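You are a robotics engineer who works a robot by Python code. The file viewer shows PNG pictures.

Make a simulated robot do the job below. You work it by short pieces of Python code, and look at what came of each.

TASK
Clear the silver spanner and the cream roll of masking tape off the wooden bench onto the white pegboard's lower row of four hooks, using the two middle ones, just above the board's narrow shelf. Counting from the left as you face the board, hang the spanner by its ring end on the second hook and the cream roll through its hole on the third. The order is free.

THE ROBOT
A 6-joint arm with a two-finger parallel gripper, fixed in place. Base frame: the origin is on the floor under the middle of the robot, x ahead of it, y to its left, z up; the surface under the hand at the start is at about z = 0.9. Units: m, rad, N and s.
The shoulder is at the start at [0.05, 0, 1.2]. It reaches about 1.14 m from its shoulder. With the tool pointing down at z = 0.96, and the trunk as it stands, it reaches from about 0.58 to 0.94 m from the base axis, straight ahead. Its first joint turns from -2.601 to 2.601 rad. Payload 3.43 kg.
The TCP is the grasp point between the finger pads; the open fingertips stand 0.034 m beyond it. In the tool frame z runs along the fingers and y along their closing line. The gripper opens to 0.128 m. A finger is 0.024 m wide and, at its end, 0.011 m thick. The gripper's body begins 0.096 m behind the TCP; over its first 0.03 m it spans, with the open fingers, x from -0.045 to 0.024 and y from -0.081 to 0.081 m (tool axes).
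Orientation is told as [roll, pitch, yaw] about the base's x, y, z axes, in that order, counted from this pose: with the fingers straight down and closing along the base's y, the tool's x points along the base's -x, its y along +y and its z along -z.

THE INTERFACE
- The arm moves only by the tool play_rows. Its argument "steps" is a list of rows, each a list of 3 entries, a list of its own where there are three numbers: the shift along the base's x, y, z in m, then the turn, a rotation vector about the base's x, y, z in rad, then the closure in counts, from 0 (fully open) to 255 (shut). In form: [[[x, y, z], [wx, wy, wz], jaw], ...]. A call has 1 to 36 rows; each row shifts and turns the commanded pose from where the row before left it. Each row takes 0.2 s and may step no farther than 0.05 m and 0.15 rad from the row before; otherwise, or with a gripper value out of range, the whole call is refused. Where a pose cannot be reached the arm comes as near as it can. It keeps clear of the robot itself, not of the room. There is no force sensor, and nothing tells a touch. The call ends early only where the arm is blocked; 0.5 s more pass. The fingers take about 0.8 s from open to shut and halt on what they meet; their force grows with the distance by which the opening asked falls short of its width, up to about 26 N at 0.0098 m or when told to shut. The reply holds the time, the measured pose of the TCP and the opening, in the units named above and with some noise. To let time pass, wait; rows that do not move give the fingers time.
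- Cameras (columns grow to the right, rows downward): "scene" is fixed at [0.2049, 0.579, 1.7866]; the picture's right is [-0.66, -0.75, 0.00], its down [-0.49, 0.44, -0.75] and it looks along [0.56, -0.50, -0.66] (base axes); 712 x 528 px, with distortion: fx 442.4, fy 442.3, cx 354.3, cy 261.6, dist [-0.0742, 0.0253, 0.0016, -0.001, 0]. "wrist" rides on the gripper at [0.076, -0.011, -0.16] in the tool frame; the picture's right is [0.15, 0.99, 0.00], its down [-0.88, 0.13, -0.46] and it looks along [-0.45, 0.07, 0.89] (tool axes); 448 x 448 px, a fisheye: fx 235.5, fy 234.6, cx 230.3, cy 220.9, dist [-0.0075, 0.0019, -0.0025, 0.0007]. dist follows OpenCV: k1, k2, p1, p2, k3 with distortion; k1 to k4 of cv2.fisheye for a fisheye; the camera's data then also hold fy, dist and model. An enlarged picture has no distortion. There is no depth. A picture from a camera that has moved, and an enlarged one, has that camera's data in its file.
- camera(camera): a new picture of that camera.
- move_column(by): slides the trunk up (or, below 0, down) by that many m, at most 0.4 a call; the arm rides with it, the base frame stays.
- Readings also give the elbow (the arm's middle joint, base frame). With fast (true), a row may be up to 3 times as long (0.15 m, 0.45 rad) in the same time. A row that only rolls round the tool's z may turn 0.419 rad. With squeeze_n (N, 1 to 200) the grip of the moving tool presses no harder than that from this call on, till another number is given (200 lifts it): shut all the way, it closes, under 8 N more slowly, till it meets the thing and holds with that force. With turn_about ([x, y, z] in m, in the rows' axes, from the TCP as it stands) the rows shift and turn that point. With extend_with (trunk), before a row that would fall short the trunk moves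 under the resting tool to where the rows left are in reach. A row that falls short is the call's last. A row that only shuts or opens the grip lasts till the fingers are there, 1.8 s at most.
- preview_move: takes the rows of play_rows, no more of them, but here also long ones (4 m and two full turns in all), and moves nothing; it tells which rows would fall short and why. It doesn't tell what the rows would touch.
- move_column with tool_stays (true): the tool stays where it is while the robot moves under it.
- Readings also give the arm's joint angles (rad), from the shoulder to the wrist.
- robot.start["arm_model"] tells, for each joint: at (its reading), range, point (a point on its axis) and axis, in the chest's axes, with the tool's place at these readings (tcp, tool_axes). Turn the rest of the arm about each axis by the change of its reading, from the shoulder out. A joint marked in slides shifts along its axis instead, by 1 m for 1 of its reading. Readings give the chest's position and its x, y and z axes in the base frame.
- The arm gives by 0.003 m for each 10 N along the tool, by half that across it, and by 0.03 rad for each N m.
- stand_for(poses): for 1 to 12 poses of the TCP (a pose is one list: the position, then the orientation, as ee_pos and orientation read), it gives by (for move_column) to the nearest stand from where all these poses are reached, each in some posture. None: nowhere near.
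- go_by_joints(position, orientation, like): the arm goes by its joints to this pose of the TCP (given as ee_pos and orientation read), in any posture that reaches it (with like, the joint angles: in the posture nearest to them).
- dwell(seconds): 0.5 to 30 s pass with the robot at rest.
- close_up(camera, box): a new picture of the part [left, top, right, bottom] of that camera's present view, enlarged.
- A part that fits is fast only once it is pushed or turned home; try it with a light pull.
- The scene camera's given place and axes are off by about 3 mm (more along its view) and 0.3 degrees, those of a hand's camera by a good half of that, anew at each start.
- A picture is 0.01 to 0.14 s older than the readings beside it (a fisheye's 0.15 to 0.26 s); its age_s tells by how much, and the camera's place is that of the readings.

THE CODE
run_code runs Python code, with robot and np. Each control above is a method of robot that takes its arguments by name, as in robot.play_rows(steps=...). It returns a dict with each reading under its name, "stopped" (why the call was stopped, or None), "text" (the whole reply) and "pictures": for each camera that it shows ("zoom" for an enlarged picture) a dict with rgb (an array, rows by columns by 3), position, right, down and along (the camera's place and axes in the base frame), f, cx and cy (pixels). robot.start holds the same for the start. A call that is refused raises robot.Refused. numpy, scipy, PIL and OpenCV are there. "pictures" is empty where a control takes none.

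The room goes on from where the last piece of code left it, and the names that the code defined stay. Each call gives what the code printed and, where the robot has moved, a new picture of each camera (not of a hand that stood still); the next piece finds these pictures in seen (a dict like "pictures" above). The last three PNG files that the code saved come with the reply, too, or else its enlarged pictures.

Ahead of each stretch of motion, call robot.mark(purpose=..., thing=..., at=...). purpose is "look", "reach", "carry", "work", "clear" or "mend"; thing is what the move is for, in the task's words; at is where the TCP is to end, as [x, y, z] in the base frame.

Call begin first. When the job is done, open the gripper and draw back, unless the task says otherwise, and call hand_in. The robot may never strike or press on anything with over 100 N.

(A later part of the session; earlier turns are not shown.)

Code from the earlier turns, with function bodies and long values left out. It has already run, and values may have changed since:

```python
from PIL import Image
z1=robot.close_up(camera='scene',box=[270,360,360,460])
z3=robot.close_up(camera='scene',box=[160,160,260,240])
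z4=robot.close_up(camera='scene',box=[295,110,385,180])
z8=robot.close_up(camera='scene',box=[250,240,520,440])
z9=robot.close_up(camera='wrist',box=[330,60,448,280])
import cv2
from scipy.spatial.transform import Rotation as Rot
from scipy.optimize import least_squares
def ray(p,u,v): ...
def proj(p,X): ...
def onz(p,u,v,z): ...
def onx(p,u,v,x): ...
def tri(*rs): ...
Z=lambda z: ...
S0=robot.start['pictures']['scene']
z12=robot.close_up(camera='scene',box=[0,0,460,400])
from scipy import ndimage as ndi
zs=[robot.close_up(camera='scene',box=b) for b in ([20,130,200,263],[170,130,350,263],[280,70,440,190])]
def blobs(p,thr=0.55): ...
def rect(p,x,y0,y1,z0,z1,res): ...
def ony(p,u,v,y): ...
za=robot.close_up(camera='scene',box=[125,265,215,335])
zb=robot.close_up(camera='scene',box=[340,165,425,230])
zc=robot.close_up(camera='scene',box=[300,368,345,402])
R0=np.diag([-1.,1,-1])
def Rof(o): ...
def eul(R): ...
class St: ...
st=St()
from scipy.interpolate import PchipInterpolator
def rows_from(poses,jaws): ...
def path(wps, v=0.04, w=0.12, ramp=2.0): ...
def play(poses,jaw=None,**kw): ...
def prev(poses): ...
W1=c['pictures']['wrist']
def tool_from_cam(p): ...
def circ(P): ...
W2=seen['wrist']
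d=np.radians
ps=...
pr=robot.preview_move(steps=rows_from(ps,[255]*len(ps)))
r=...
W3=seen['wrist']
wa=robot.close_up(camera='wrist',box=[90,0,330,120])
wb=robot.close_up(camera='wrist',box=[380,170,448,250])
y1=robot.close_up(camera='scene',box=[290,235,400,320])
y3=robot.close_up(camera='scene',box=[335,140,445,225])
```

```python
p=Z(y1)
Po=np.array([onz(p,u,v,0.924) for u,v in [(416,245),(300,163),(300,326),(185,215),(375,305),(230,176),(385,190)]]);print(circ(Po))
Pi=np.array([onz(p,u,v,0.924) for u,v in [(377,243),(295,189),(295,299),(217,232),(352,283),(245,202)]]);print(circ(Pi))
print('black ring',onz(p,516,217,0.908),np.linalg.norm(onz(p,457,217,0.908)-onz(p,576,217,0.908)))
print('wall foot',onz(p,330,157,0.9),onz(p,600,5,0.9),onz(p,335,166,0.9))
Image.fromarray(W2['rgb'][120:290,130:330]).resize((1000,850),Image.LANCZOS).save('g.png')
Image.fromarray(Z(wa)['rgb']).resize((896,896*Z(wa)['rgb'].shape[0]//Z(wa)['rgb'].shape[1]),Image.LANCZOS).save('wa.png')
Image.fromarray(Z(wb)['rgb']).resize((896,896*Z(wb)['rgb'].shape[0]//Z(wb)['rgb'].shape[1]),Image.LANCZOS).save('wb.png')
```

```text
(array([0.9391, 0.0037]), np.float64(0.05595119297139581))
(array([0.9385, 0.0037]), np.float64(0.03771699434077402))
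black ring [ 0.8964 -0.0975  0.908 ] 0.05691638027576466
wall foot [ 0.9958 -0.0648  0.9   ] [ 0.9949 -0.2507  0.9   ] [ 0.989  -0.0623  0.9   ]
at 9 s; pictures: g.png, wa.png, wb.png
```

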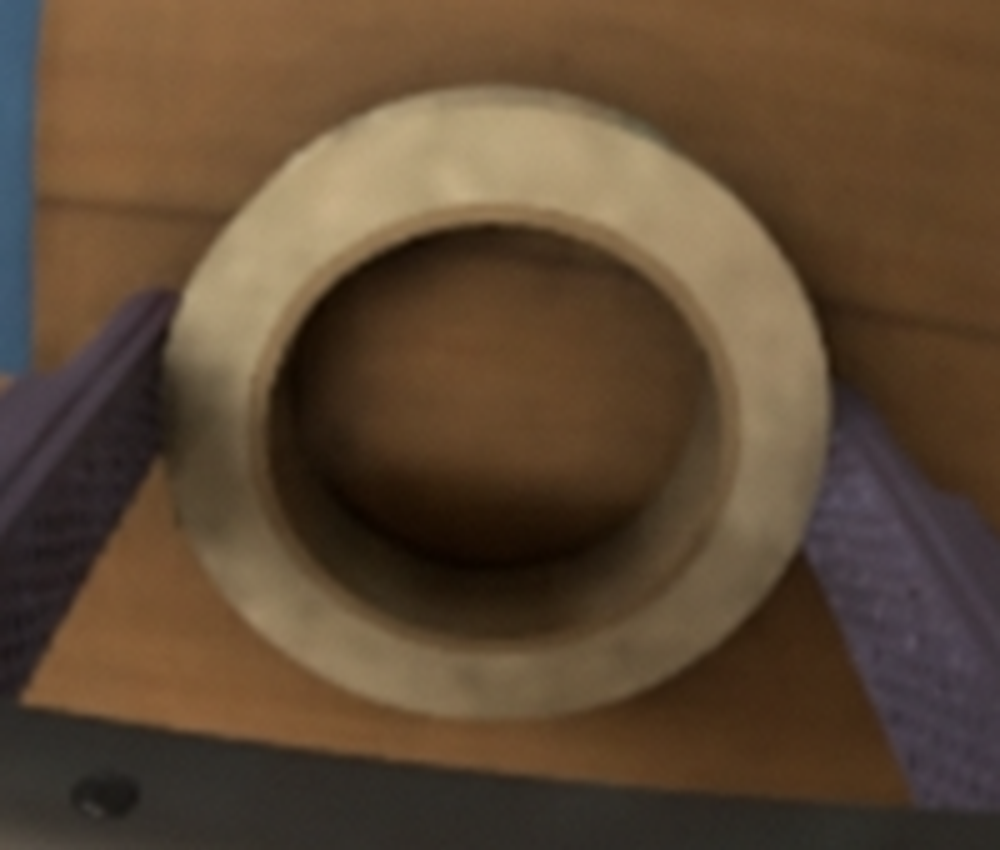

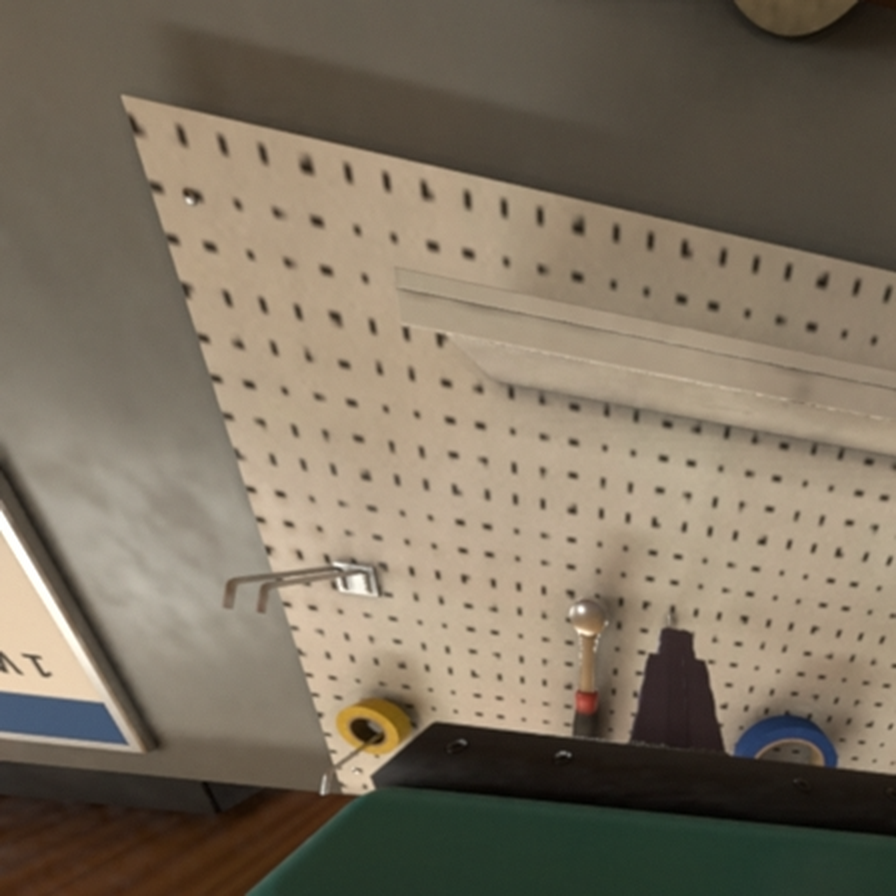

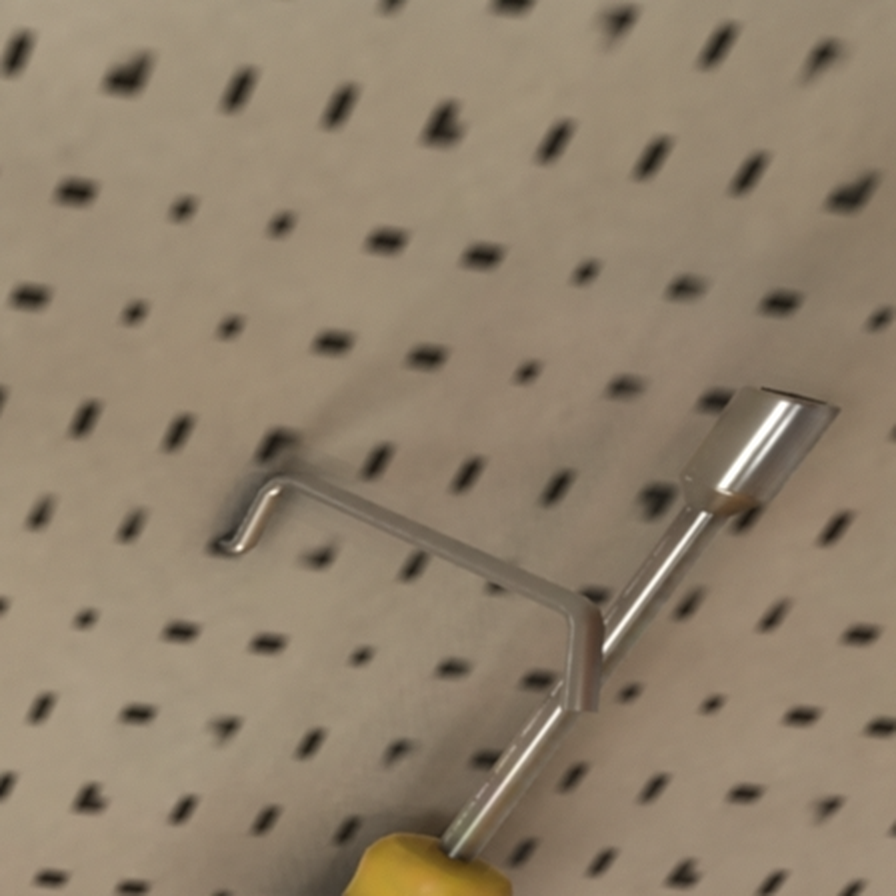

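```python
def topview(p,z,x0,x1,y0,y1,res):
    xs=np.arange(x0,x1,-res);ys=np.arange(y0,y1,-res)
    Y,X=np.meshgrid(ys,xs)
    uv=proj(p,np.stack([X.ravel(),Y.ravel(),np.full(X.size,z)],1)).reshape(*X.shape,2).astype(np.float32)
    return cv2.remap(p['rgb'],uv[...,0],uv[...,1],cv2.INTER_CUBIC)
ims=[topview(p,0.9,0.75,0.40,0.42,-0.18,0.001) for p in (Z(z8),Z(z9),W1,W2)]
Image.fromarray(np.vstack([np.hstack(ims[:2]),np.hstack(ims[2:])])).save('top.png')
# roll top face in the grip picture
for zz in (0.916,0.92,0.924):
    print(zz,circ(np.array([onz(W2,130+u/5-0.4,120+v/5-0.4,zz) for u,v in [(163,400),(832,410),(500,717),(500,103),(250,190),(750,620),(260,635)]])))
```

```text
0.916 (array([0.6654, 0.0755]), np.float64(0.058348742838985536))
0.92 (array([0.6637, 0.0753]), np.float64(0.057066352886477156))
0.924 (array([0.6619, 0.0751]), np.float64(0.05578396293396908))
at 9 s; pictures: top.png
```

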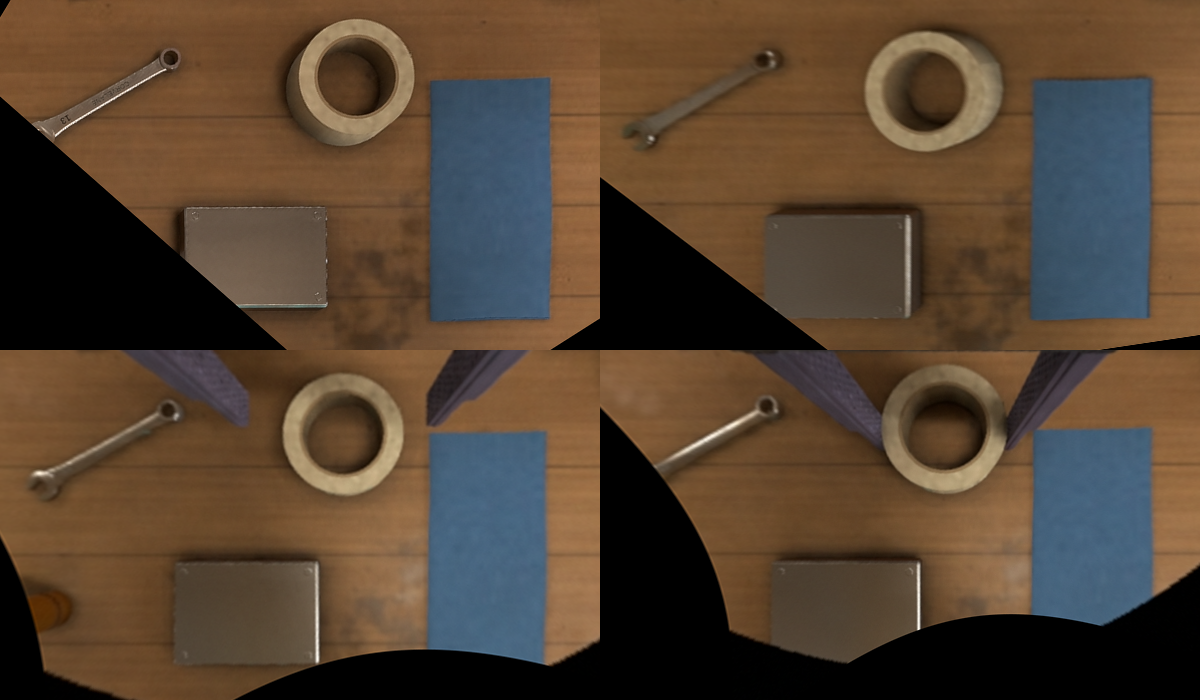

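```python
h=lambda u,v:((u+0.5)/2-0.5,(v+0.5)/2-0.5)
print('lip top',tri(ray(Z(zb),491,226),ray(Z(wa),*h(403,325))))
print('lip bot',tri(ray(Z(zb),488,281),ray(Z(wa),*h(397,268))))
print('back',tri(ray(Z(zb),291,148),ray(Z(wa),*h(500,383))))
for n,a,b in (('root',(292,262),(280,484)),('bend',(397,345),(584,612)),('tip',(398,305),(582,711)),('top',(270,200),(236,548))):
    print(n,tri(ray(Z(z3),*a),ray(Z(wb),*h(*b))))
Rt=Rof(r['orientation']);pt=np.array(r['ee_pos'])
def intool(p,u,v,ax,val,pt=pt,Rt=Rt):
    o,dd=ray(p,u,v);o=Rt.T@(o-pt);dd=Rt.T@dd
    return o+dd*(val-o[ax])/dd[ax]
for uv in [(289,299),(289,418),(332,437),(337,315),(398,343),(392,462)]: print(uv,intool(Z(y3),*uv,1,0.073))
for uv in [(145,150),(147,207),(218,190),(219,250)]: print('finger',uv,intool(Z(y3),*uv,1,0.011))
for uv in [(575,247),(520,428),(640,275),(560,470),(690,300),(640,492)]: print('wrist',uv,intool(Z(y3),*uv,1,0.0))
```

```text
lip top (array([ 0.8679, -0.1663,  1.1613]), [0.0014, 0.0014])
lip bot (array([ 0.8652, -0.1638,  1.1425]), [0.0014, 0.0014])
back (array([ 0.9611, -0.165 ,  1.1493]), [0.0015, 0.0015])
root (array([0.9706, 0.3161, 1.3045]), [0.0048, 0.0048])
bend (array([0.9028, 0.3162, 1.307 ]), [0.0033, 0.0033])
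tip (array([0.8941, 0.3164, 1.3249]), [0.0027, 0.0027])
top (array([0.9743, 0.3167, 1.3238]), [0.0034, 0.0034])
(289, 299) [-0.0256  0.073  -0.1032]
(289, 418) [ 0.0181  0.073  -0.1024]
(332, 437) [ 0.0168  0.073  -0.1221]
(337, 315) [-0.0281  0.073  -0.1245]
(398, 343) [-0.0285  0.073  -0.1506]
(392, 462) [ 0.0145  0.073  -0.1487]
finger (145, 150) [-0.0086  0.011   0.0356]
finger (147, 207) [0.0142 0.011  0.0361]
finger (218, 190) [-0.006   0.011  -0.0029]
finger (219, 250) [ 0.0177  0.011  -0.0024]
wrist (575, 247) [-0.0349  0.     -0.1564]
wrist (520, 428) [ 0.0392  0.     -0.1374]
wrist (640, 275) [-0.0348  0.     -0.1827]
wrist (560, 470) [ 0.0477  0.     -0.1556]
wrist (690, 300) [-0.0336  0.     -0.2023]
wrist (640, 492) [ 0.0412  0.     -0.1892]
at 9 s; pictures: none, as the robot has not moved
```

```python
wz=[robot.close_up(camera='wrist',box=b) for b in ([70,20,170,120],[160,40,260,140],[250,50,350,150],[330,90,430,190],[60,110,160,210],[250,140,350,240],[340,170,440,260])]
sz=zs+[robot.close_up(camera='scene',box=b) for b in ([330,100,450,220],[20,230,200,363])]
def blobs2(p,thr=0.6,mx=300):
    g=p['rgb'].astype(float).mean(2)
    bg=ndi.median_filter(g,size=31)
    m=(g<thr*bg)&(bg>85)
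    l,n=ndi.label(m);out=[]
    for i,sl in enumerate(ndi.find_objects(l)):
        ys,xs=np.nonzero(l[sl]==i+1);ys=ys+sl[0].start;xs=xs+sl[1].start
        if 6<len(xs)<mx and np.ptp(xs)<28 and np.ptp(ys)<28 and xs.min()>1 and ys.min()>1 and xs.max()<g.shape[1]-2 and ys.max()<g.shape[0]-2: out.append((xs.mean(),ys.mean()))
    return np.array(out)
def dirs(zl):
    return np.vstack([[ray(Z(z),u,v)[1] for u,v in blobs2(Z(z))] for z in zl])
Ds=dirs(sz);Dw=dirs(wz);Os=np.array(S0['position']);Ow=np.array(Z(wz[0])['position'])
hit=lambda O,D,x:O+D*((x-O[0])/D[:,0])[:,None]
for nm,O,D in (('s',Os,Ds),('w',Ow,Dw)):
    P=hit(O,D,0.976);print(nm,len(P),O)
    for ax in (1,2):
        qs=np.linspace(0.023,0.028,1001);sc=np.array([np.exp(2j*np.pi*(P[:,ax]-[0,0.1,1.25][ax])/q).mean() for q in qs]);i=np.argmax(abs(sc))
        print(ax,qs[i],abs(sc[i]),[0,0.1,1.25][ax]+np.angle(sc[i])/2/np.pi*qs[i])
a=rect(Z(z12),0.976,0.55,-0.35,1.45,1.0,0.001);b=rect(W3,0.976,0.55,-0.35,1.45,1.0,0.001)
Image.fromarray(np.vstack([a,b])).save('rect.png')
```

```text
s 838 [0.2049 0.579  1.7866]
1 0.02539 0.9076523709276623 0.09056001960326454
2 0.02552 0.877792661522059 1.2440841576295016
w 460 [ 0.6574 -0.024   1.2383]
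1 0.02511 0.8729900872089236 0.11079870992536325
2 0.02499 0.9575119725162535 1.2509612988173822
at 9 s; pictures: rect.png
```

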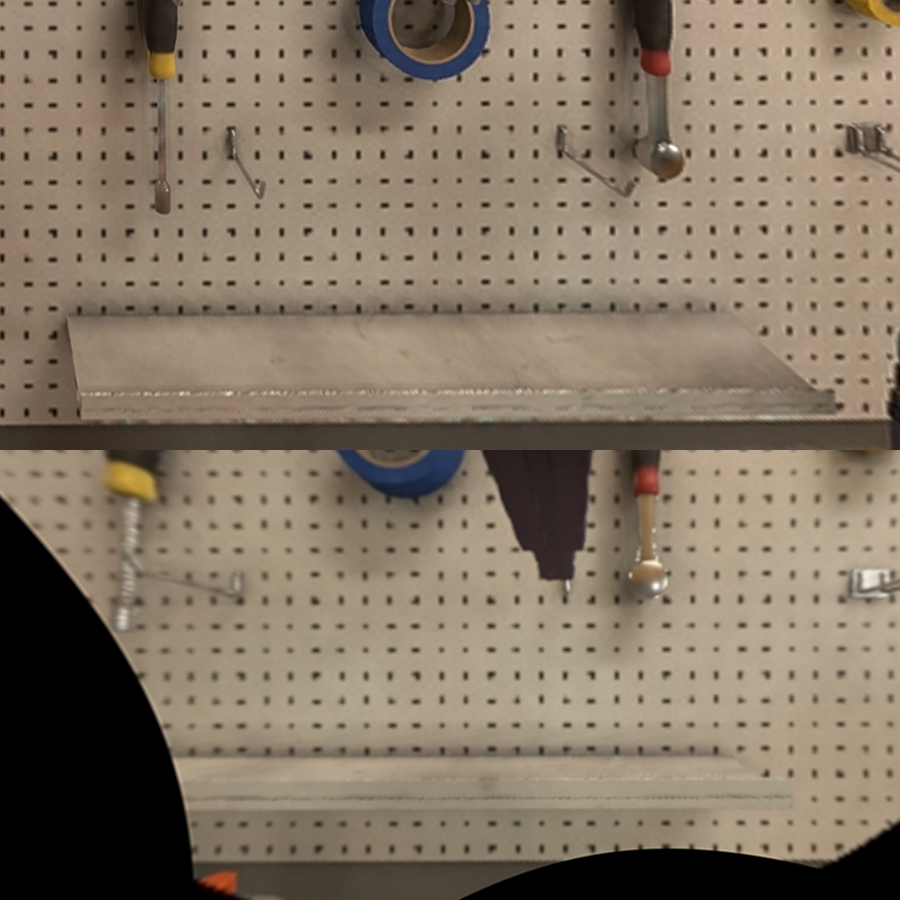

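```python
def rv(w): return Rot.from_rotvec(w).as_matrix()
def gridfit(cams,q=0.0254,XB=0.976,y0=0.0906,z0=1.2441,init=None):
    # cams: list of (O,D,sig_pos,sig_rot,init_shift)
    x=np.r_[XB,y0,z0,np.concatenate([np.r_[c[4],0,0,0] for c in cams])]
    def pts(x,i):
        O,D=cams[i][:2];e=x[3+6*i:9+6*i]
        return hit(O+e[:3],D@rv(e[3:]).T,x[0])
    for it in range(5):
        idx=[np.round((pts(x,i)[:,1:]-x[1:3])/q) for i in range(len(cams))]
        ok=[np.linalg.norm(pts(x,i)[:,1:]-x[1:3]-idx[i]*q,axis=1)<(0.008 if it<2 else 0.003) for i in range(len(cams))]
        def f(x):
            res=[]
            for i,c in enumerate(cams):
                res.append(((pts(x,i)[:,1:]-x[1:3]-idx[i]*q)[ok[i]]/0.002).ravel())
                res.append(x[3+6*i:6+6*i]/c[2]);res.append(x[6+6*i:9+6*i]/c[3])
            return np.concatenate(res)
        x=least_squares(f,x,x_scale=1e-3).x
    print('board',x[:3],'rms mm',[round(float(np.sqrt(((pts(x,i)[:,1:]-x[1:3]-idx[i]*q)[ok[i]]**2).mean())*1e3),2) for i in range(len(cams))],[int(o.sum()) for o in ok])
    print(x[3:].reshape(-1,6))
    return x[:3],x[3:].reshape(-1,6)
bd,E=gridfit([(Os,Ds,0.003,0.005,np.zeros(3)),(Ow,Dw,0.01,0.02,np.array([-0.004,0.005,-0.007]))])
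def cr(e,p,u,v):
    o,dd=ray(p,u,v);return o+e[:3],rv(e[3:])@dd
print('lip top',tri(cr(E[0],Z(zb),491,226),cr(E[1],Z(wa),*h(403,325))))
print('lip bot',tri(cr(E[0],Z(zb),488,281),cr(E[1],Z(wa),*h(397,268))))
print('back',tri(cr(E[0],Z(zb),291,148),cr(E[1],Z(wa),*h(500,383))))
for n,a,b in (('root',(292,262),(280,484)),('bend',(397,345),(584,612)),('tip',(398,305),(582,711)),('top',(270,200),(236,548))):
    print(n,tri(cr(E[0],Z(z3),*a),cr(E[1],Z(wb),*h(*b))))
def plane(rr,ax,val): o,dd=rr;return o+dd*(val-o[ax])/dd[ax]
print('shelf back L',plane(cr(E[0],Z(za),168,227),0,bd[0]),'R',plane(cr(E[0],Z(zb),291,148),0,bd[0]))
yl=plane(cr(E[0],Z(za),168,227),0,bd[0])[1]
print([plane(cr(E[0],Z(za),*uv),1,yl) for uv in [(299,385),(315,420),(324,441)]])
b=plane(cr(E[0],Z(z4),263,287),0,bd[0]-0.004);print('h3',[plane(cr(E[0],Z(z4),*uv),1,b[1]) for uv in [(263,287),(402,351),(421,308)]])
print('roll',circ(np.array([plane(cr(E[0],Z(y1),u,v),2,0.924) for u,v in [(416,245),(300,163),(300,326),(185,215),(375,305),(230,176),(385,190)]])))
print('ring',plane(cr(E[0],Z(zc),345,239),2,0.9085),[plane(cr(E[0],Z(z1),*uv),2,0.9065) for uv in [(234,462),(275,465)]])
```

```text
board [0.9734 0.0869 1.2473] rms mm [0.64, 0.62] [789, 437]
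[[ 0.0006 -0.0001 -0.0001  0.0005 -0.0027 -0.0057]
 [-0.0071  0.0006  0.0015  0.0026  0.0159 -0.0008]]
lip top (array([ 0.8745, -0.1776,  1.1541]), [0.0003, 0.0003])
lip bot (array([ 0.8729, -0.1761,  1.1336]), [0.0007, 0.0007])
back (array([ 0.9661, -0.1732,  1.1434]), [0.0016, 0.0016])
root (array([0.9667, 0.3148, 1.3051]), [0.0009, 0.0009])
bend (array([0.8986, 0.3152, 1.3082]), [0.0001, 0.0001])
tip (array([0.8901, 0.3154, 1.3261]), [0.0005, 0.0005])
top (array([0.9706, 0.3154, 1.3243]), [0.0004, 0.0004])
shelf back L [0.9734 0.4795 1.1376] R [ 0.9734 -0.1818  1.1381]
[array([0.8746, 0.4795, 1.1544]), array([0.8734, 0.4795, 1.1418]), array([0.8736, 0.4795, 1.1334])]
h3 [array([ 0.9694, -0.0167,  1.3027]), array([ 0.9012, -0.0167,  1.3067]), array([ 0.892 , -0.0167,  1.3246])]
roll (array([ 0.9402, -0.0011]), np.float64(0.05614224911406967))
ring [0.6891 0.2499 0.9085] [array([0.6102, 0.3931, 0.9065]), array([0.5984, 0.3817, 0.9065])]
at 9 s; pictures: none, as the robot has not moved
```

```python
def boxpts(lo,hi,s=0.008):
    ax=[np.linspace(a,b,max(2,int((b-a)/s)+1)) for a,b in zip(lo,hi)]
    return np.stack(np.meshgrid(*ax),-1).reshape(-1,3)
def cylpts(r,z0,z1):
    a=np.linspace(0,2*np.pi,24,endpoint=False)
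    return np.array([[r*np.cos(t),r*np.sin(t),z] for t in a for z in np.arange(z0,z1,0.008)])
BODY=np.vstack([boxpts([-0.028,-0.081,-0.152],[0.024,0.081,-0.096]),boxpts([-0.047,-0.025,-0.14],[0,0.025,-0.096]),cylpts(0.042,-0.21,-0.15),cylpts(0.05,-0.29,-0.21),boxpts([0.03,-0.035,-0.2],[0.1,0.015,-0.145])])
def fingers(w): return np.vstack([boxpts([-0.012,w/2,-0.096],[0.012,w/2+0.012,0.034],0.006),boxpts([-0.012,-w/2-0.012,-0.096],[0.012,-w/2,0.034],0.006)])
def dbox(P,lo,hi): return np.linalg.norm(np.maximum(np.maximum(np.array(lo)-P,P-np.array(hi)),0),axis=1)
def clear(poses,T):
    out={}
    allp=[(st.p,st.R)]+list(poses)
    for i,(q,Q) in enumerate(allp):
        P=q+T@Q.T
        c=dict(shelf=min(dbox(P,[0.873,-0.18,1.133],[0.975,0.48,1.142]).min(),dbox(P,[0.873,-0.18,1.133],[0.877,0.48,1.155]).min()),board=dbox(P,[0.973,-0.5,1.02],[1.1,0.8,1.7]).min(),
          can=np.hypot(np.maximum(np.hypot(P[:,0]-0.8155,P[:,1]-0.163)-0.034,0),np.maximum(P[:,2]-1.125,0)).min(),bench=P[:,2].min()-0.9,ratchet=dbox(P,[0.935,-0.105,1.293],[0.97,-0.07,1.5]).min())
        for k,v in c.items():
            if k not in out or v<out[k][0]: out[k]=(round(float(v),4),i)
    return out
J=lambda w:255*(1-w/0.128)
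Rg=Rof([0,d(-33),0]);ag=Rg[:,2]
Fg=np.array([0.9395+0.007,0.002-0.045,0.909]);Pg=Fg-0.034*ag
pre=Pg+[-0.036,0,0.046]
ps=path([([0.778,-0.03,1.175],Rof([0,d(-56),0])),([0.80,-0.043,1.05],Rof([0,d(-36),0])),(pre,Rg)],v=0.04,w=0.12)
ps+= [ps[-1]]
print(Pg,clear(ps+[(Pg,Rg)],np.vstack([BODY,fingers(0.05)])))
prev(ps)
```

```text
[ 0.928  -0.043   0.9375] {'shelf': (0.0184, 15), 'board': (0.0579, 15), 'can': (0.091, 11), 'bench': (0.0025, 15), 'ratchet': (0.0826, 0)}
14 every row is in reach
at 9 s; pictures: scene, wrist
```

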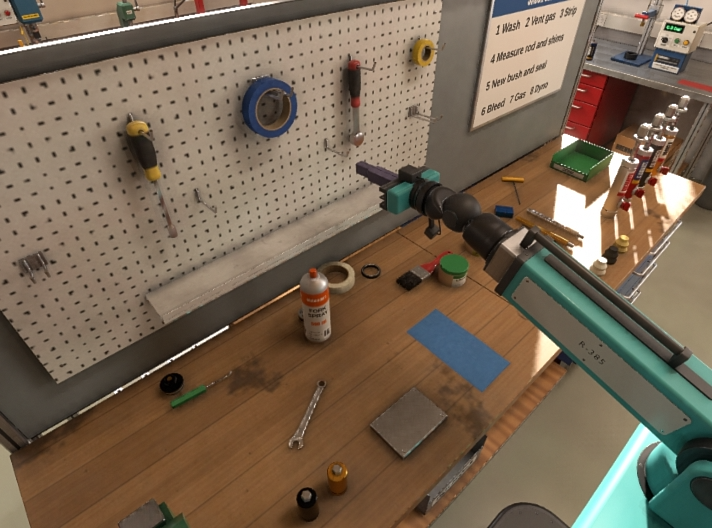

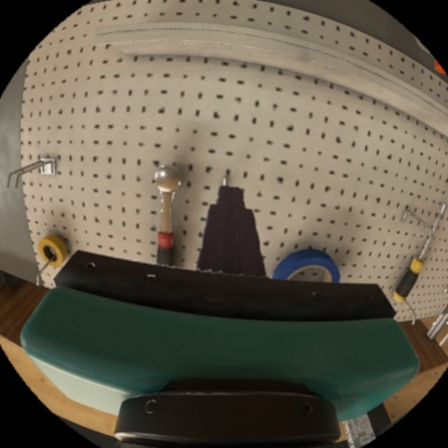

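```python
robot.mark(purpose='mend',thing='cream roll of masking tape',at=[float(a) for a in Pg])
r=play(ps,jaw=J(0.05))
m1=robot.close_up(camera='wrist',box=[170,110,350,260])
m2=robot.close_up(camera='scene',box=[300,170,440,310])
```

```text
stopped None t 11.7 pos [0.8921, -0.0423, 0.9845] err mm [0.1 0.7 1. ] rot err [ 0.0008 -0.005   0.0025] open 0.0499 q [0.061, 1.557, 0.0, 0.188, 0.042, -0.981, -0.077]
at 12 s; pictures: scene, wrist, 049_zoom.png, 050_zoom.png
```

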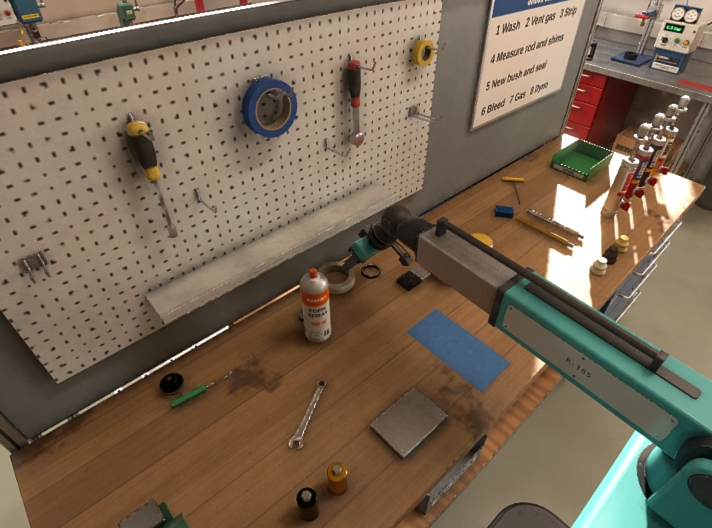

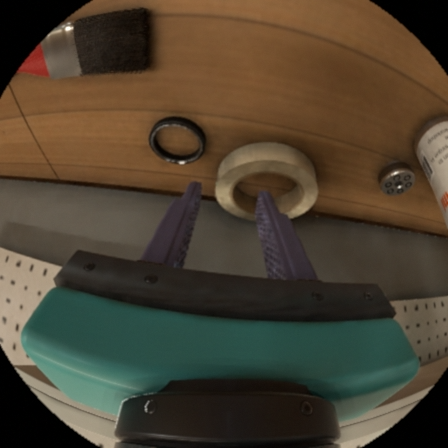

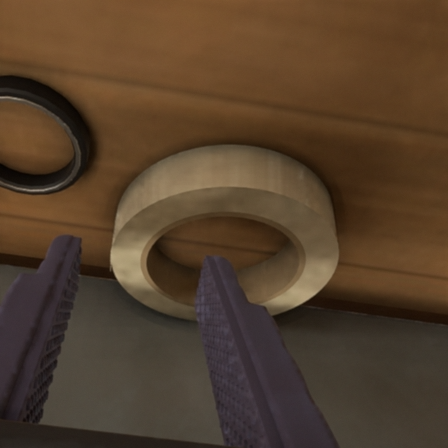

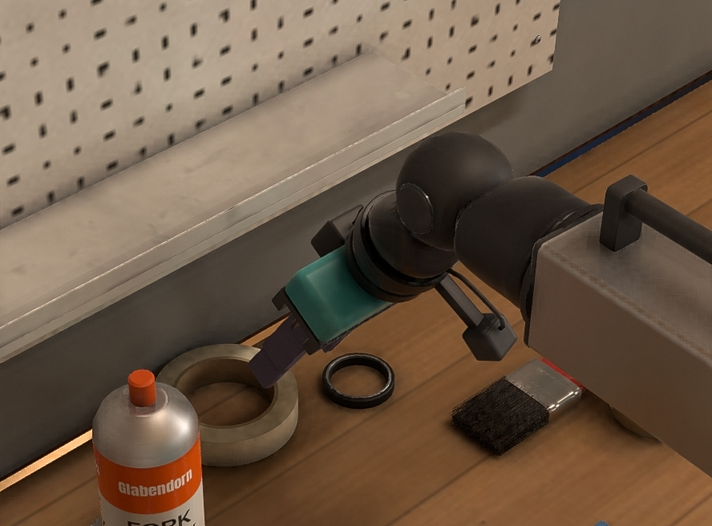

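```python
p=Z(m1)
for zz in (0.922,0.924):
    print(circ(np.array([onz(p,u,v,zz) for u,v in [(110,255),(339,255),(225,186),(150,203),(300,207),(160,312),(300,305)]])),circ(np.array([onz(p,u,v,zz) for u,v in [(147,260),(300,262),(225,217),(175,227),(275,232),(270,297)]])))
print('base front',onz(p,228,145,0.9))
```

```text
(array([ 0.9453, -0.    ]), np.float64(0.05698270694927412)) (array([0.9457, 0.0004]), np.float64(0.038601126958816255))
(array([ 0.9427, -0.0007]), np.float64(0.05624506672986924)) (array([ 0.943 , -0.0003]), np.float64(0.03810143599495133))
base front [ 0.8866 -0.012   0.9   ]
at 12 s; pictures: none, as the robot has not moved
```

```python
Fg=np.array([0.9478,-0.0455,0.9092]);Pg=Fg-0.034*ag
ps=path([(Pg+[-0.011,0,0.024],Rg),(Pg,Rg)],v=0.02)
print(clear(ps,np.vstack([BODY,fingers(0.05)])))
robot.mark(purpose='mend',thing='cream roll of masking tape',at=[float(a) for a in Pg])
r=play(ps+[ps[-1]],jaw=[J(0.05)]*len(ps)+[255])
m3=robot.close_up(camera='wrist',box=[190,130,370,280])
m4=robot.close_up(camera='scene',box=[300,225,400,305])
```

```text
{'shelf': (0.0138, 3), 'board': (0.0566, 6), 'can': (0.091, 0), 'bench': (0.0027, 6), 'ratchet': (0.1468, 3)}
stopped None t 14.1 pos [0.9296, -0.0454, 0.9373] err mm [ 0.3  0.1 -0.4] rot err [-0.0008 -0.005   0.0015] open 0.0194 q [0.059, 1.496, 0.0, 0.229, 0.044, -0.918, -0.079]
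at 14 s; pictures: scene, wrist, 053_zoom.png, 054_zoom.png
```

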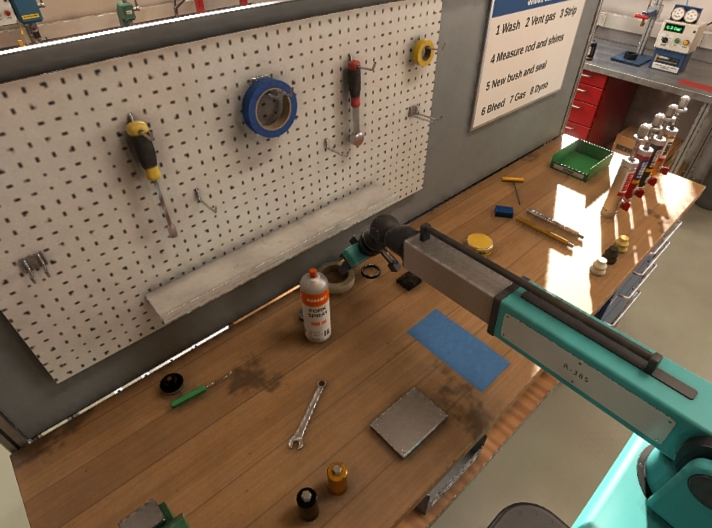

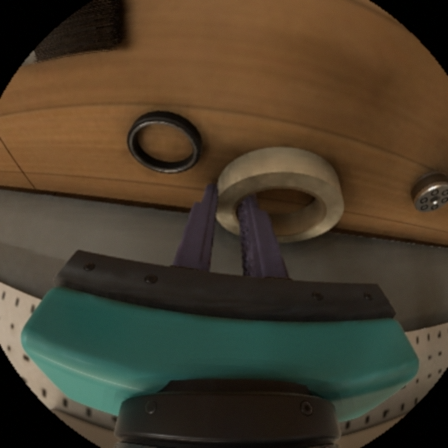

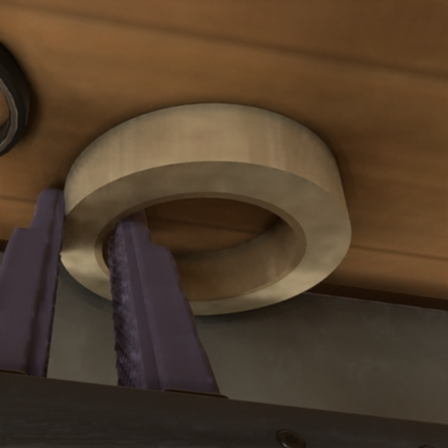

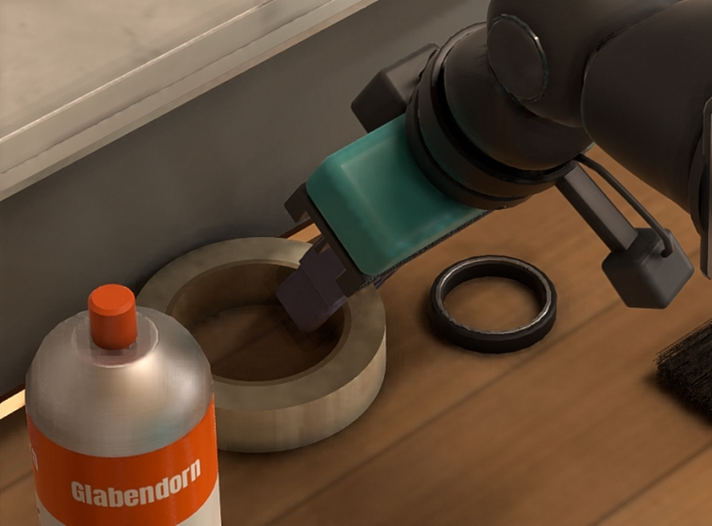

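```python
Pgr,Rgr=np.array(r['ee_pos']),Rof(r['orientation'])
cT=Rg.T@(np.array([0.941,0.001,0.912])-Pg);nT=Rg.T@np.array([0,0,-1.]);print(cT,nT)
def rollpts(c,n):
    e1=np.cross(n,[0,1,0]);e1/=np.linalg.norm(e1);e2=np.cross(n,e1)
    return np.array([c+rr*(np.cos(t)*e1+np.sin(t)*e2)+hh*n for t in np.linspace(0,6.283,48) for rr in (0.038,0.056) for hh in (-0.012,0,0.012)])
az=lambda p:np.arctan2(p[1],p[0]-0.05)
q1=np.array([0.83,-0.05,0.985])
ps=path([(Pg+[-0.02,-0.001,0.02],Rg),(q1,Rof([0,d(-35),az(q1)]))],v=0.028)
print(clear(ps,np.vstack([BODY,fingers(0.02)])))
robot.mark(purpose='carry',thing='cream roll of masking tape',at=[0.895,-0.062,1.26])
r=play(ps)
m5=robot.close_up(camera='wrist',box=[190,130,370,280])
```

```text
[0.0042 0.0465 0.0279] [0.5446 0.     0.8387]
{'shelf': (0.0172, 0), 'board': (0.0566, 0), 'can': (0.0939, 1), 'bench': (0.0027, 0), 'ratchet': (0.1504, 0)}
stopped None t 16.0 pos [0.8296, -0.0505, 0.9862] err mm [-0.4 -0.5  1.2] rot err [ 0.0024 -0.0013 -0.0003] open 0.0194 q [0.065, 1.552, 0.0, 0.12, 0.002, -0.939, 0.0]
at 16 s; pictures: scene, wrist, 057_zoom.png
```

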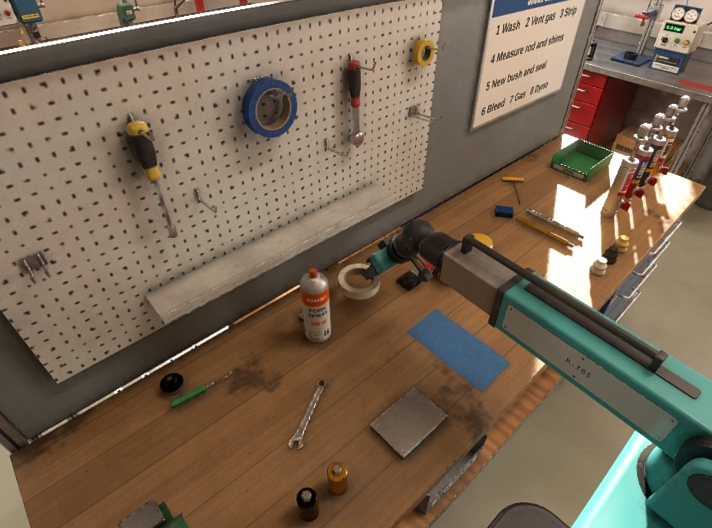

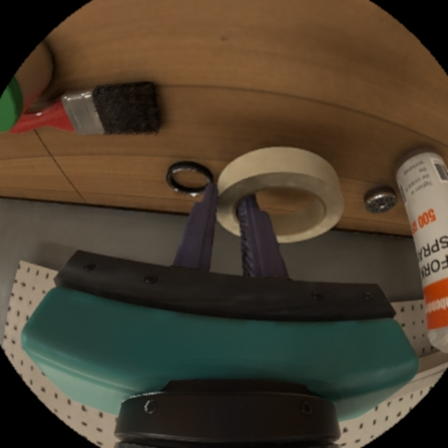

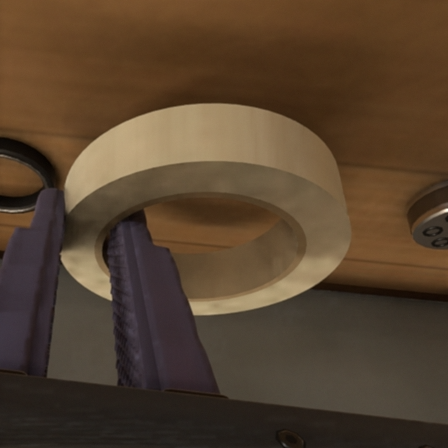

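```python
def Rpy(pitch,yaw): return Rof([0,d(pitch),yaw])
def roll_pose(c,pitch=-119):
    yw=-0.07
    for _ in range(4):
        R=Rpy(pitch,yw);q=np.array(c)-R@cT;yw=az(q)
    return q,R
q3,R3=roll_pose([0.862,-0.0165,1.305]);print(q3,eul(R3),R3@nT)
wp=[]
for q,pt_ in (([0.785,-0.052,1.08],-45),([0.785,-0.055,1.19],-66),([0.83,-0.059,1.265],-95)):
    wp.append((q,Rpy(pt_,az(q))))
ps=path(wp+[(q3,R3)],v=0.035,w=0.11)
ps=[(q,Q) for q,Q in ps]+[ps[-1]]
print(clear(ps,np.vstack([BODY,fingers(0.02)])));print(clear(ps,rollpts(cT,nT)))
print([round(float(np.linalg.norm(q-0.246*Q[:,2]-[0.05,0,1.2])),3) for q,Q in ps])
pr=robot.preview_move(steps=rows_from(ps,[255]*len(ps)));print(len(ps),pr['text'])
if 'every row' in pr['text']:
    r=play(ps)
    m6=robot.close_up(camera='wrist',box=[190,110,370,280])
    m7=robot.close_up(camera='scene',box=[305,110,425,200])
```

```text
[ 0.832  -0.0608  1.2951] [ 3.1416 -1.0647  3.064 ] [ 0.9946 -0.0773 -0.0698]
{'shelf': (0.0515, 6), 'board': (0.1036, 15), 'can': (0.0967, 0), 'bench': (0.0503, 0), 'ratchet': (0.068, 15)}
{'shelf': (0.0076, 6), 'board': (0.0739, 12), 'can': (0.0784, 2), 'bench': (0.0458, 0), 'ratchet': (0.0482, 12)}
[0.633, 0.61, 0.584, 0.566, 0.551, 0.538, 0.526, 0.516, 0.516, 0.523, 0.532, 0.539, 0.542, 0.548, 0.557, 0.566, 0.57, 0.57]
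18 would fall short: row 8 (row 8: joint 3 at its end (1 is at the shoulder); short by 0.016 m and 0.07 rad; another posture of the arm reaches the last pose; with extend_with the robot looks for a place from which the rows are in reach)
at 16 s; pictures: scene, wrist
```

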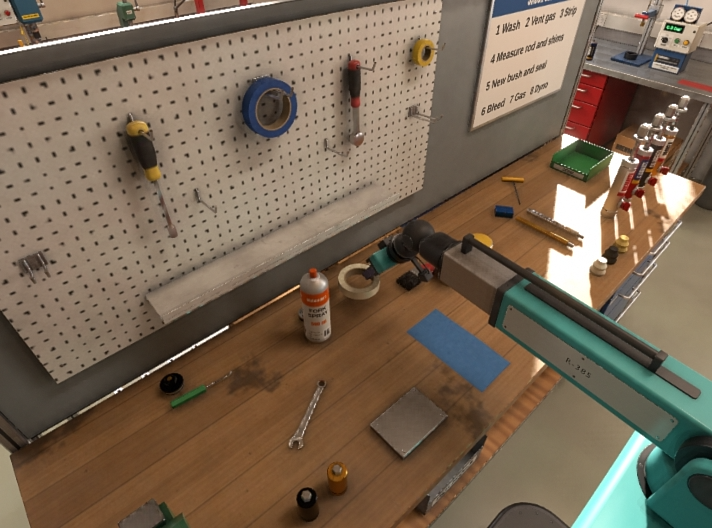

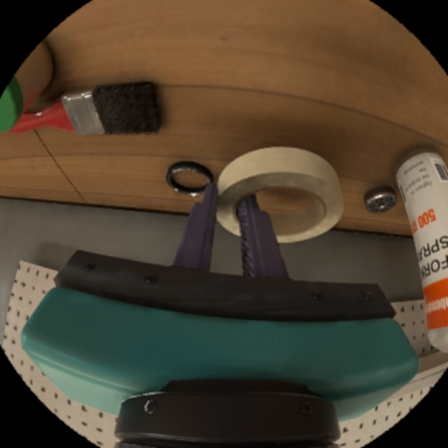

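```python
wp=[]
for q,pt_ in (([0.765,-0.052,1.07],-38),([0.757,-0.053,1.17],-47),([0.803,-0.057,1.245],-72),([0.83,-0.06,1.28],-98)):
    wp.append((q,Rpy(pt_,az(q))))
ps=path(wp+[(q3,R3)],v=0.035,w=0.11)
ps=[(q,Q) for q,Q in ps]+[ps[-1]]
c1=clear(ps,np.vstack([BODY,fingers(0.02)]));c2=clear(ps,rollpts(cT,nT));print(c1);print(c2)
print([round(float(np.linalg.norm(q-0.246*Q[:,2]-[0.05,0,1.2])),3) for q,Q in ps])
pr=robot.preview_move(steps=rows_from(ps,[255]*len(ps)));print(len(ps),pr['text'])
if 'every row' in pr['text'] and c2['shelf'][0]>0.025:
    r=play(ps)
    m6=robot.close_up(camera='wrist',box=[190,110,370,280])
    m7=robot.close_up(camera='scene',box=[305,110,425,200])
```

```text
{'shelf': (0.0718, 0), 'board': (0.1036, 18), 'can': (0.0967, 0), 'bench': (0.0503, 0), 'ratchet': (0.0681, 18)}
{'shelf': (0.038, 7), 'board': (0.0751, 15), 'can': (0.0783, 2), 'bench': (0.0458, 0), 'ratchet': (0.049, 15)}
[0.633, 0.612, 0.587, 0.571, 0.561, 0.553, 0.548, 0.538, 0.534, 0.535, 0.536, 0.534, 0.534, 0.536, 0.539, 0.542, 0.548, 0.558, 0.566, 0.57, 0.57]
21 every row is in reach
stopped None t 20.3 pos [0.8317, -0.0601, 1.2955] err mm [-0.3  0.7  0.4] rot err [-0.002  -0.0035 -0.0009] open 0.0193 q [0.075, 1.529, 0.0, 0.049, 0.003, 0.548, -0.007]
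at 20 s; pictures: scene, wrist, 063_zoom.png, 064_zoom.png
```

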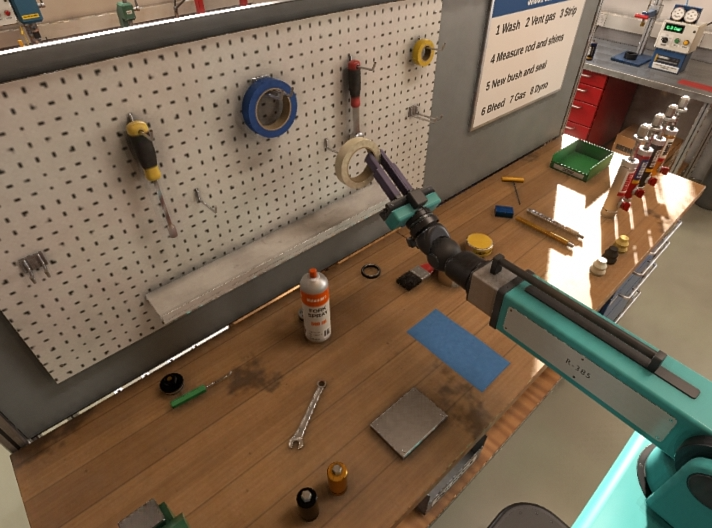

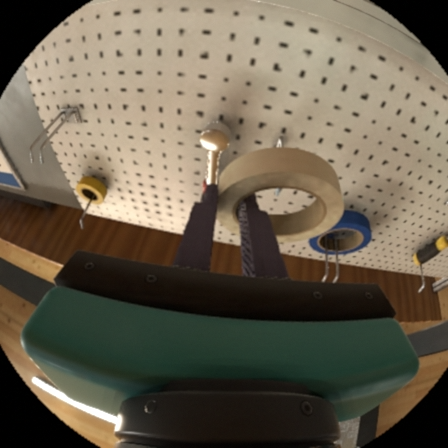

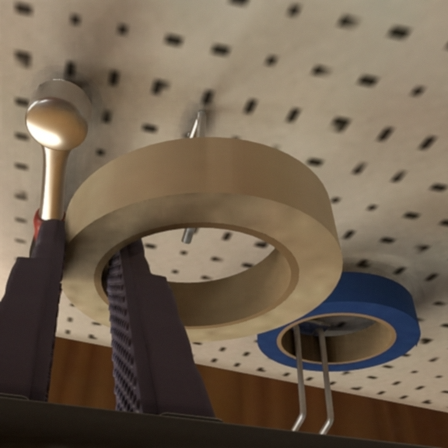

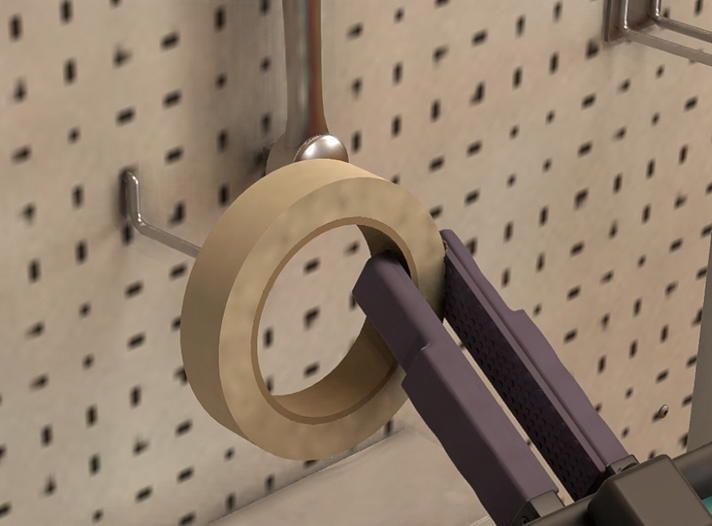

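```python
p=Z(m6)
for nm,a,b in (('tip',(421,308),(187,240)),('root',(263,287),(200,113)),('ratchet',(497,222),(56,123))):
    print(nm,tri(ray(Z(z4),*a),ray(p,*b)),tri(cr(E[0],Z(z4),*a),ray(p,*b)))
print('roll near face centre',tri(ray(Z(m7),334,318),ray(p,198,272)),tri(cr(E[0],Z(m7),334,318),ray(p,198,272)),'model',st.p+st.R@(cT-0.012*nT))
# calibrate on the board grid from this (settled) wrist pose
W4=seen['wrist']
wz2=[robot.close_up(camera='wrist',box=b) for b in ([100,20,200,120],[190,20,290,120],[280,50,380,150],[330,110,430,210],[90,100,190,200])]
Dw2=dirs(wz2);Ow2=np.array(Z(wz2[0])['position'])
bd2,E2=gridfit([(Os,Ds,0.003,0.005,np.zeros(3)),(Ow2,Dw2,0.002,0.004,np.zeros(3))],XB=0.975,y0=0.089,z0=1.246)
wh=robot.close_up(camera='wrist',box=[385,140,448,215])
```

```text
tip (array([ 0.892 , -0.0139,  1.3248]), [0.0021, 0.0021]) (array([ 0.8909, -0.0157,  1.3254]), [0.0, 0.0])
root (array([ 0.9685, -0.0141,  1.3041]), [0.0036, 0.0036]) (array([ 0.967 , -0.0161,  1.3048]), [0.0013, 0.0013])
ratchet (array([ 0.9418, -0.0903,  1.3104]), [0.0025, 0.0025]) (array([ 0.9405, -0.0921,  1.3112]), [0.0001, 0.0001])
roll near face centre (array([ 0.8548, -0.0162,  1.3043]), [0.0, 0.0]) (array([ 0.8537, -0.0179,  1.3048]), [0.002, 0.002]) model [ 0.8501 -0.0156  1.3058]
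board [0.975  0.0857 1.247 ] rms mm [0.64, 0.66] [789, 235]
[[ 0.0022 -0.0012 -0.0005  0.0005 -0.0027 -0.0057]
 [-0.001   0.0005  0.0002  0.0037  0.0113  0.0018]]
at 20 s; pictures: 069_zoom.png, 070_zoom.png, 071_zoom.png
```

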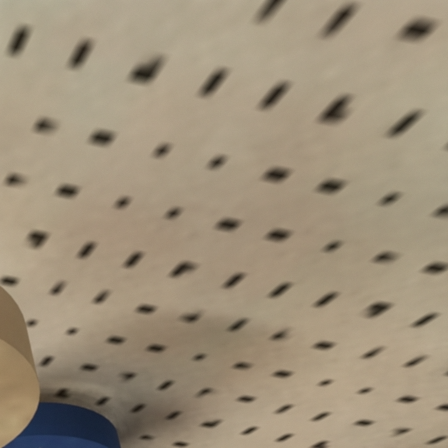

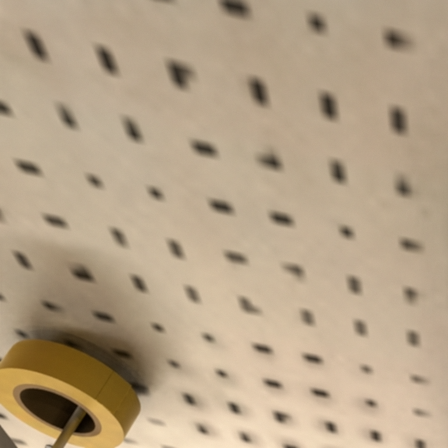

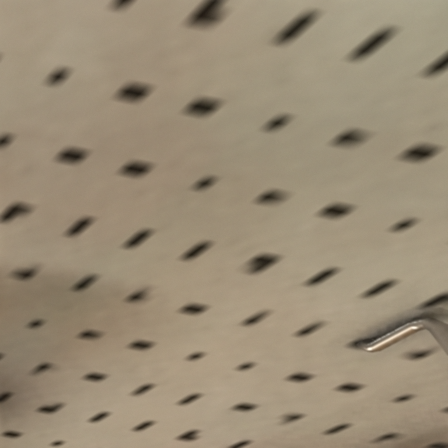

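```python
qa,Ra=roll_pose([0.911,-0.0143,1.303]);qb,Rb=roll_pose([0.9205,-0.0143,1.286]);qc,Rc=roll_pose([0.922,-0.0143,1.272])
ps=path([(qa,Ra),(qb,Rb),(qc,Rc)],v=0.016)
print(len(ps),clear(ps,np.vstack([BODY,fingers(0.036)])),clear(ps,rollpts(cT,nT)))
robot.mark(purpose='carry',thing='cream roll of masking tape',at=[float(a) for a in qc])
r=play(ps)
m8=robot.close_up(camera='wrist',box=[190,110,370,280])
m9=robot.close_up(camera='scene',box=[305,110,405,190])
```

```text
8 {'shelf': (0.061, 6), 'board': (0.0431, 8), 'can': (0.1124, 8), 'bench': (0.1777, 8), 'ratchet': (0.0141, 6)} {'shelf': (0.0685, 8), 'board': (0.0335, 8), 'can': (0.1709, 8), 'bench': (0.3154, 8), 'ratchet': (0.0043, 7)}
stopped None t 22.2 pos [0.8921, -0.0575, 1.2625] err mm [-0.3  1.3  0.4] rot err [-0.0022  0.0005  0.0002] open 0.0193 q [0.07, 1.482, 0.0, 0.112, -0.002, 0.597, 0.0]
at 22 s; pictures: scene, wrist, 073_zoom.png, 074_zoom.png
```

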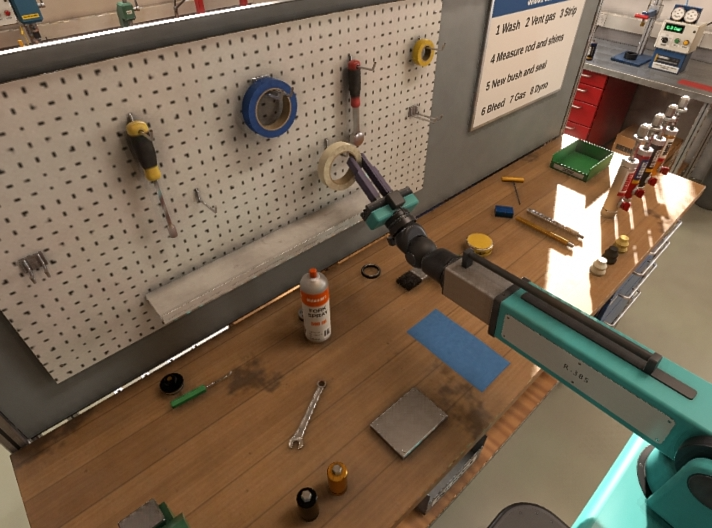

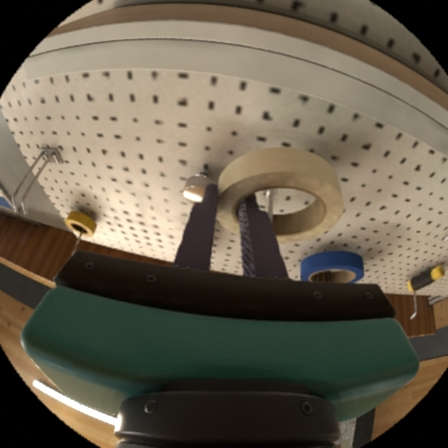

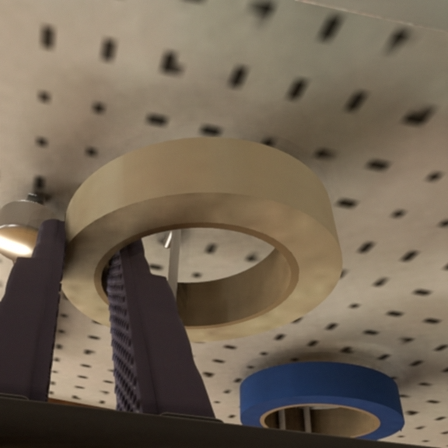

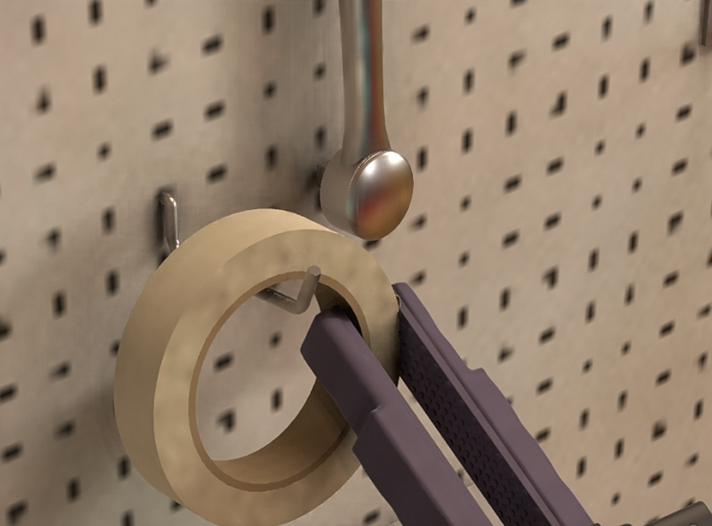

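```python
def Raps(q,pitch,spin): return rv([0,0,az(q)])@rv([0,d(pitch),0])@rv([0,0,d(spin)])@R0
def dense(keys,n=60):
    K=np.array(keys,float)
    L=np.maximum(np.linalg.norm(np.diff(K[:,:3],axis=0),axis=1)/0.04,np.linalg.norm(np.diff(K[:,3:],axis=0),axis=1)/7)
    T=np.r_[0,np.cumsum(L)];f=PchipInterpolator(T,K)
    return [(k[:3],Raps(k[:3],k[3],k[4])) for k in f(np.linspace(0,T[-1],n))[1:]]
ring0=np.array([0.6891,0.2505,0.9045]);u0=np.array([-0.525,0.851,0]);u0/=np.linalg.norm(u0)
G=ring0+0.072*u0;yawG=np.arctan2(u0[1],u0[0]);print(G,np.degrees(yawG))
qA=st.p-0.045*st.R[:,2]
robot.mark(purpose='clear',thing='cream roll of masking tape',at=[float(a) for a in qA])
ps=[(st.p,st.R)]+path([(qA,st.R)],v=0.02,ramp=1.5)
r=play(ps,jaw=J(0.036))
keys=[[*st.p,-119,0],[0.828,-0.045,1.245,-96,0],[0.795,0.04,1.25,-68,8],[0.72,0.19,1.19,-33,45],[0.658,0.30,1.06,-5,87],[G[0],G[1],0.985,0,np.degrees(yawG-az(G))]]
ps=path(dense(keys),v=0.045,w=0.14);ps+=[ps[-1]]
print(clear(ps,np.vstack([BODY,fingers(0.04)])))
print([round(float(np.linalg.norm(q-0.246*Q[:,2]-[0.05,0,1.2])),3) for q,Q in ps]);prev(ps)
n1=robot.close_up(camera='scene',box=[305,110,405,200])
```

```text
[0.6513 0.3118 0.9045] 121.67131852410664
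stopped None t 24.0 pos [0.8527, -0.0542, 1.241] err mm [-0.4  1.9  0.7] rot err [-0.0027  0.0005 -0.001 ] open 0.0362 q [0.068, 1.438, 0.0, 0.075, 0.0, 0.639, -0.003]
{'shelf': (0.0712, 0), 'board': (0.0822, 0), 'can': (0.0485, 16), 'bench': (0.051, 27), 'ratchet': (0.0645, 0)}
[0.588, 0.57, 0.549, 0.535, 0.527, 0.526, 0.53, 0.537, 0.546, 0.554, 0.561, 0.568, 0.575, 0.582, 0.591, 0.6, 0.609, 0.618, 0.627, 0.635, 0.644, 0.653, 0.663, 0.671, 0.676, 0.678, 0.678]
27 every row is in reach
at 24 s; pictures: scene, wrist, 078_zoom.png
```

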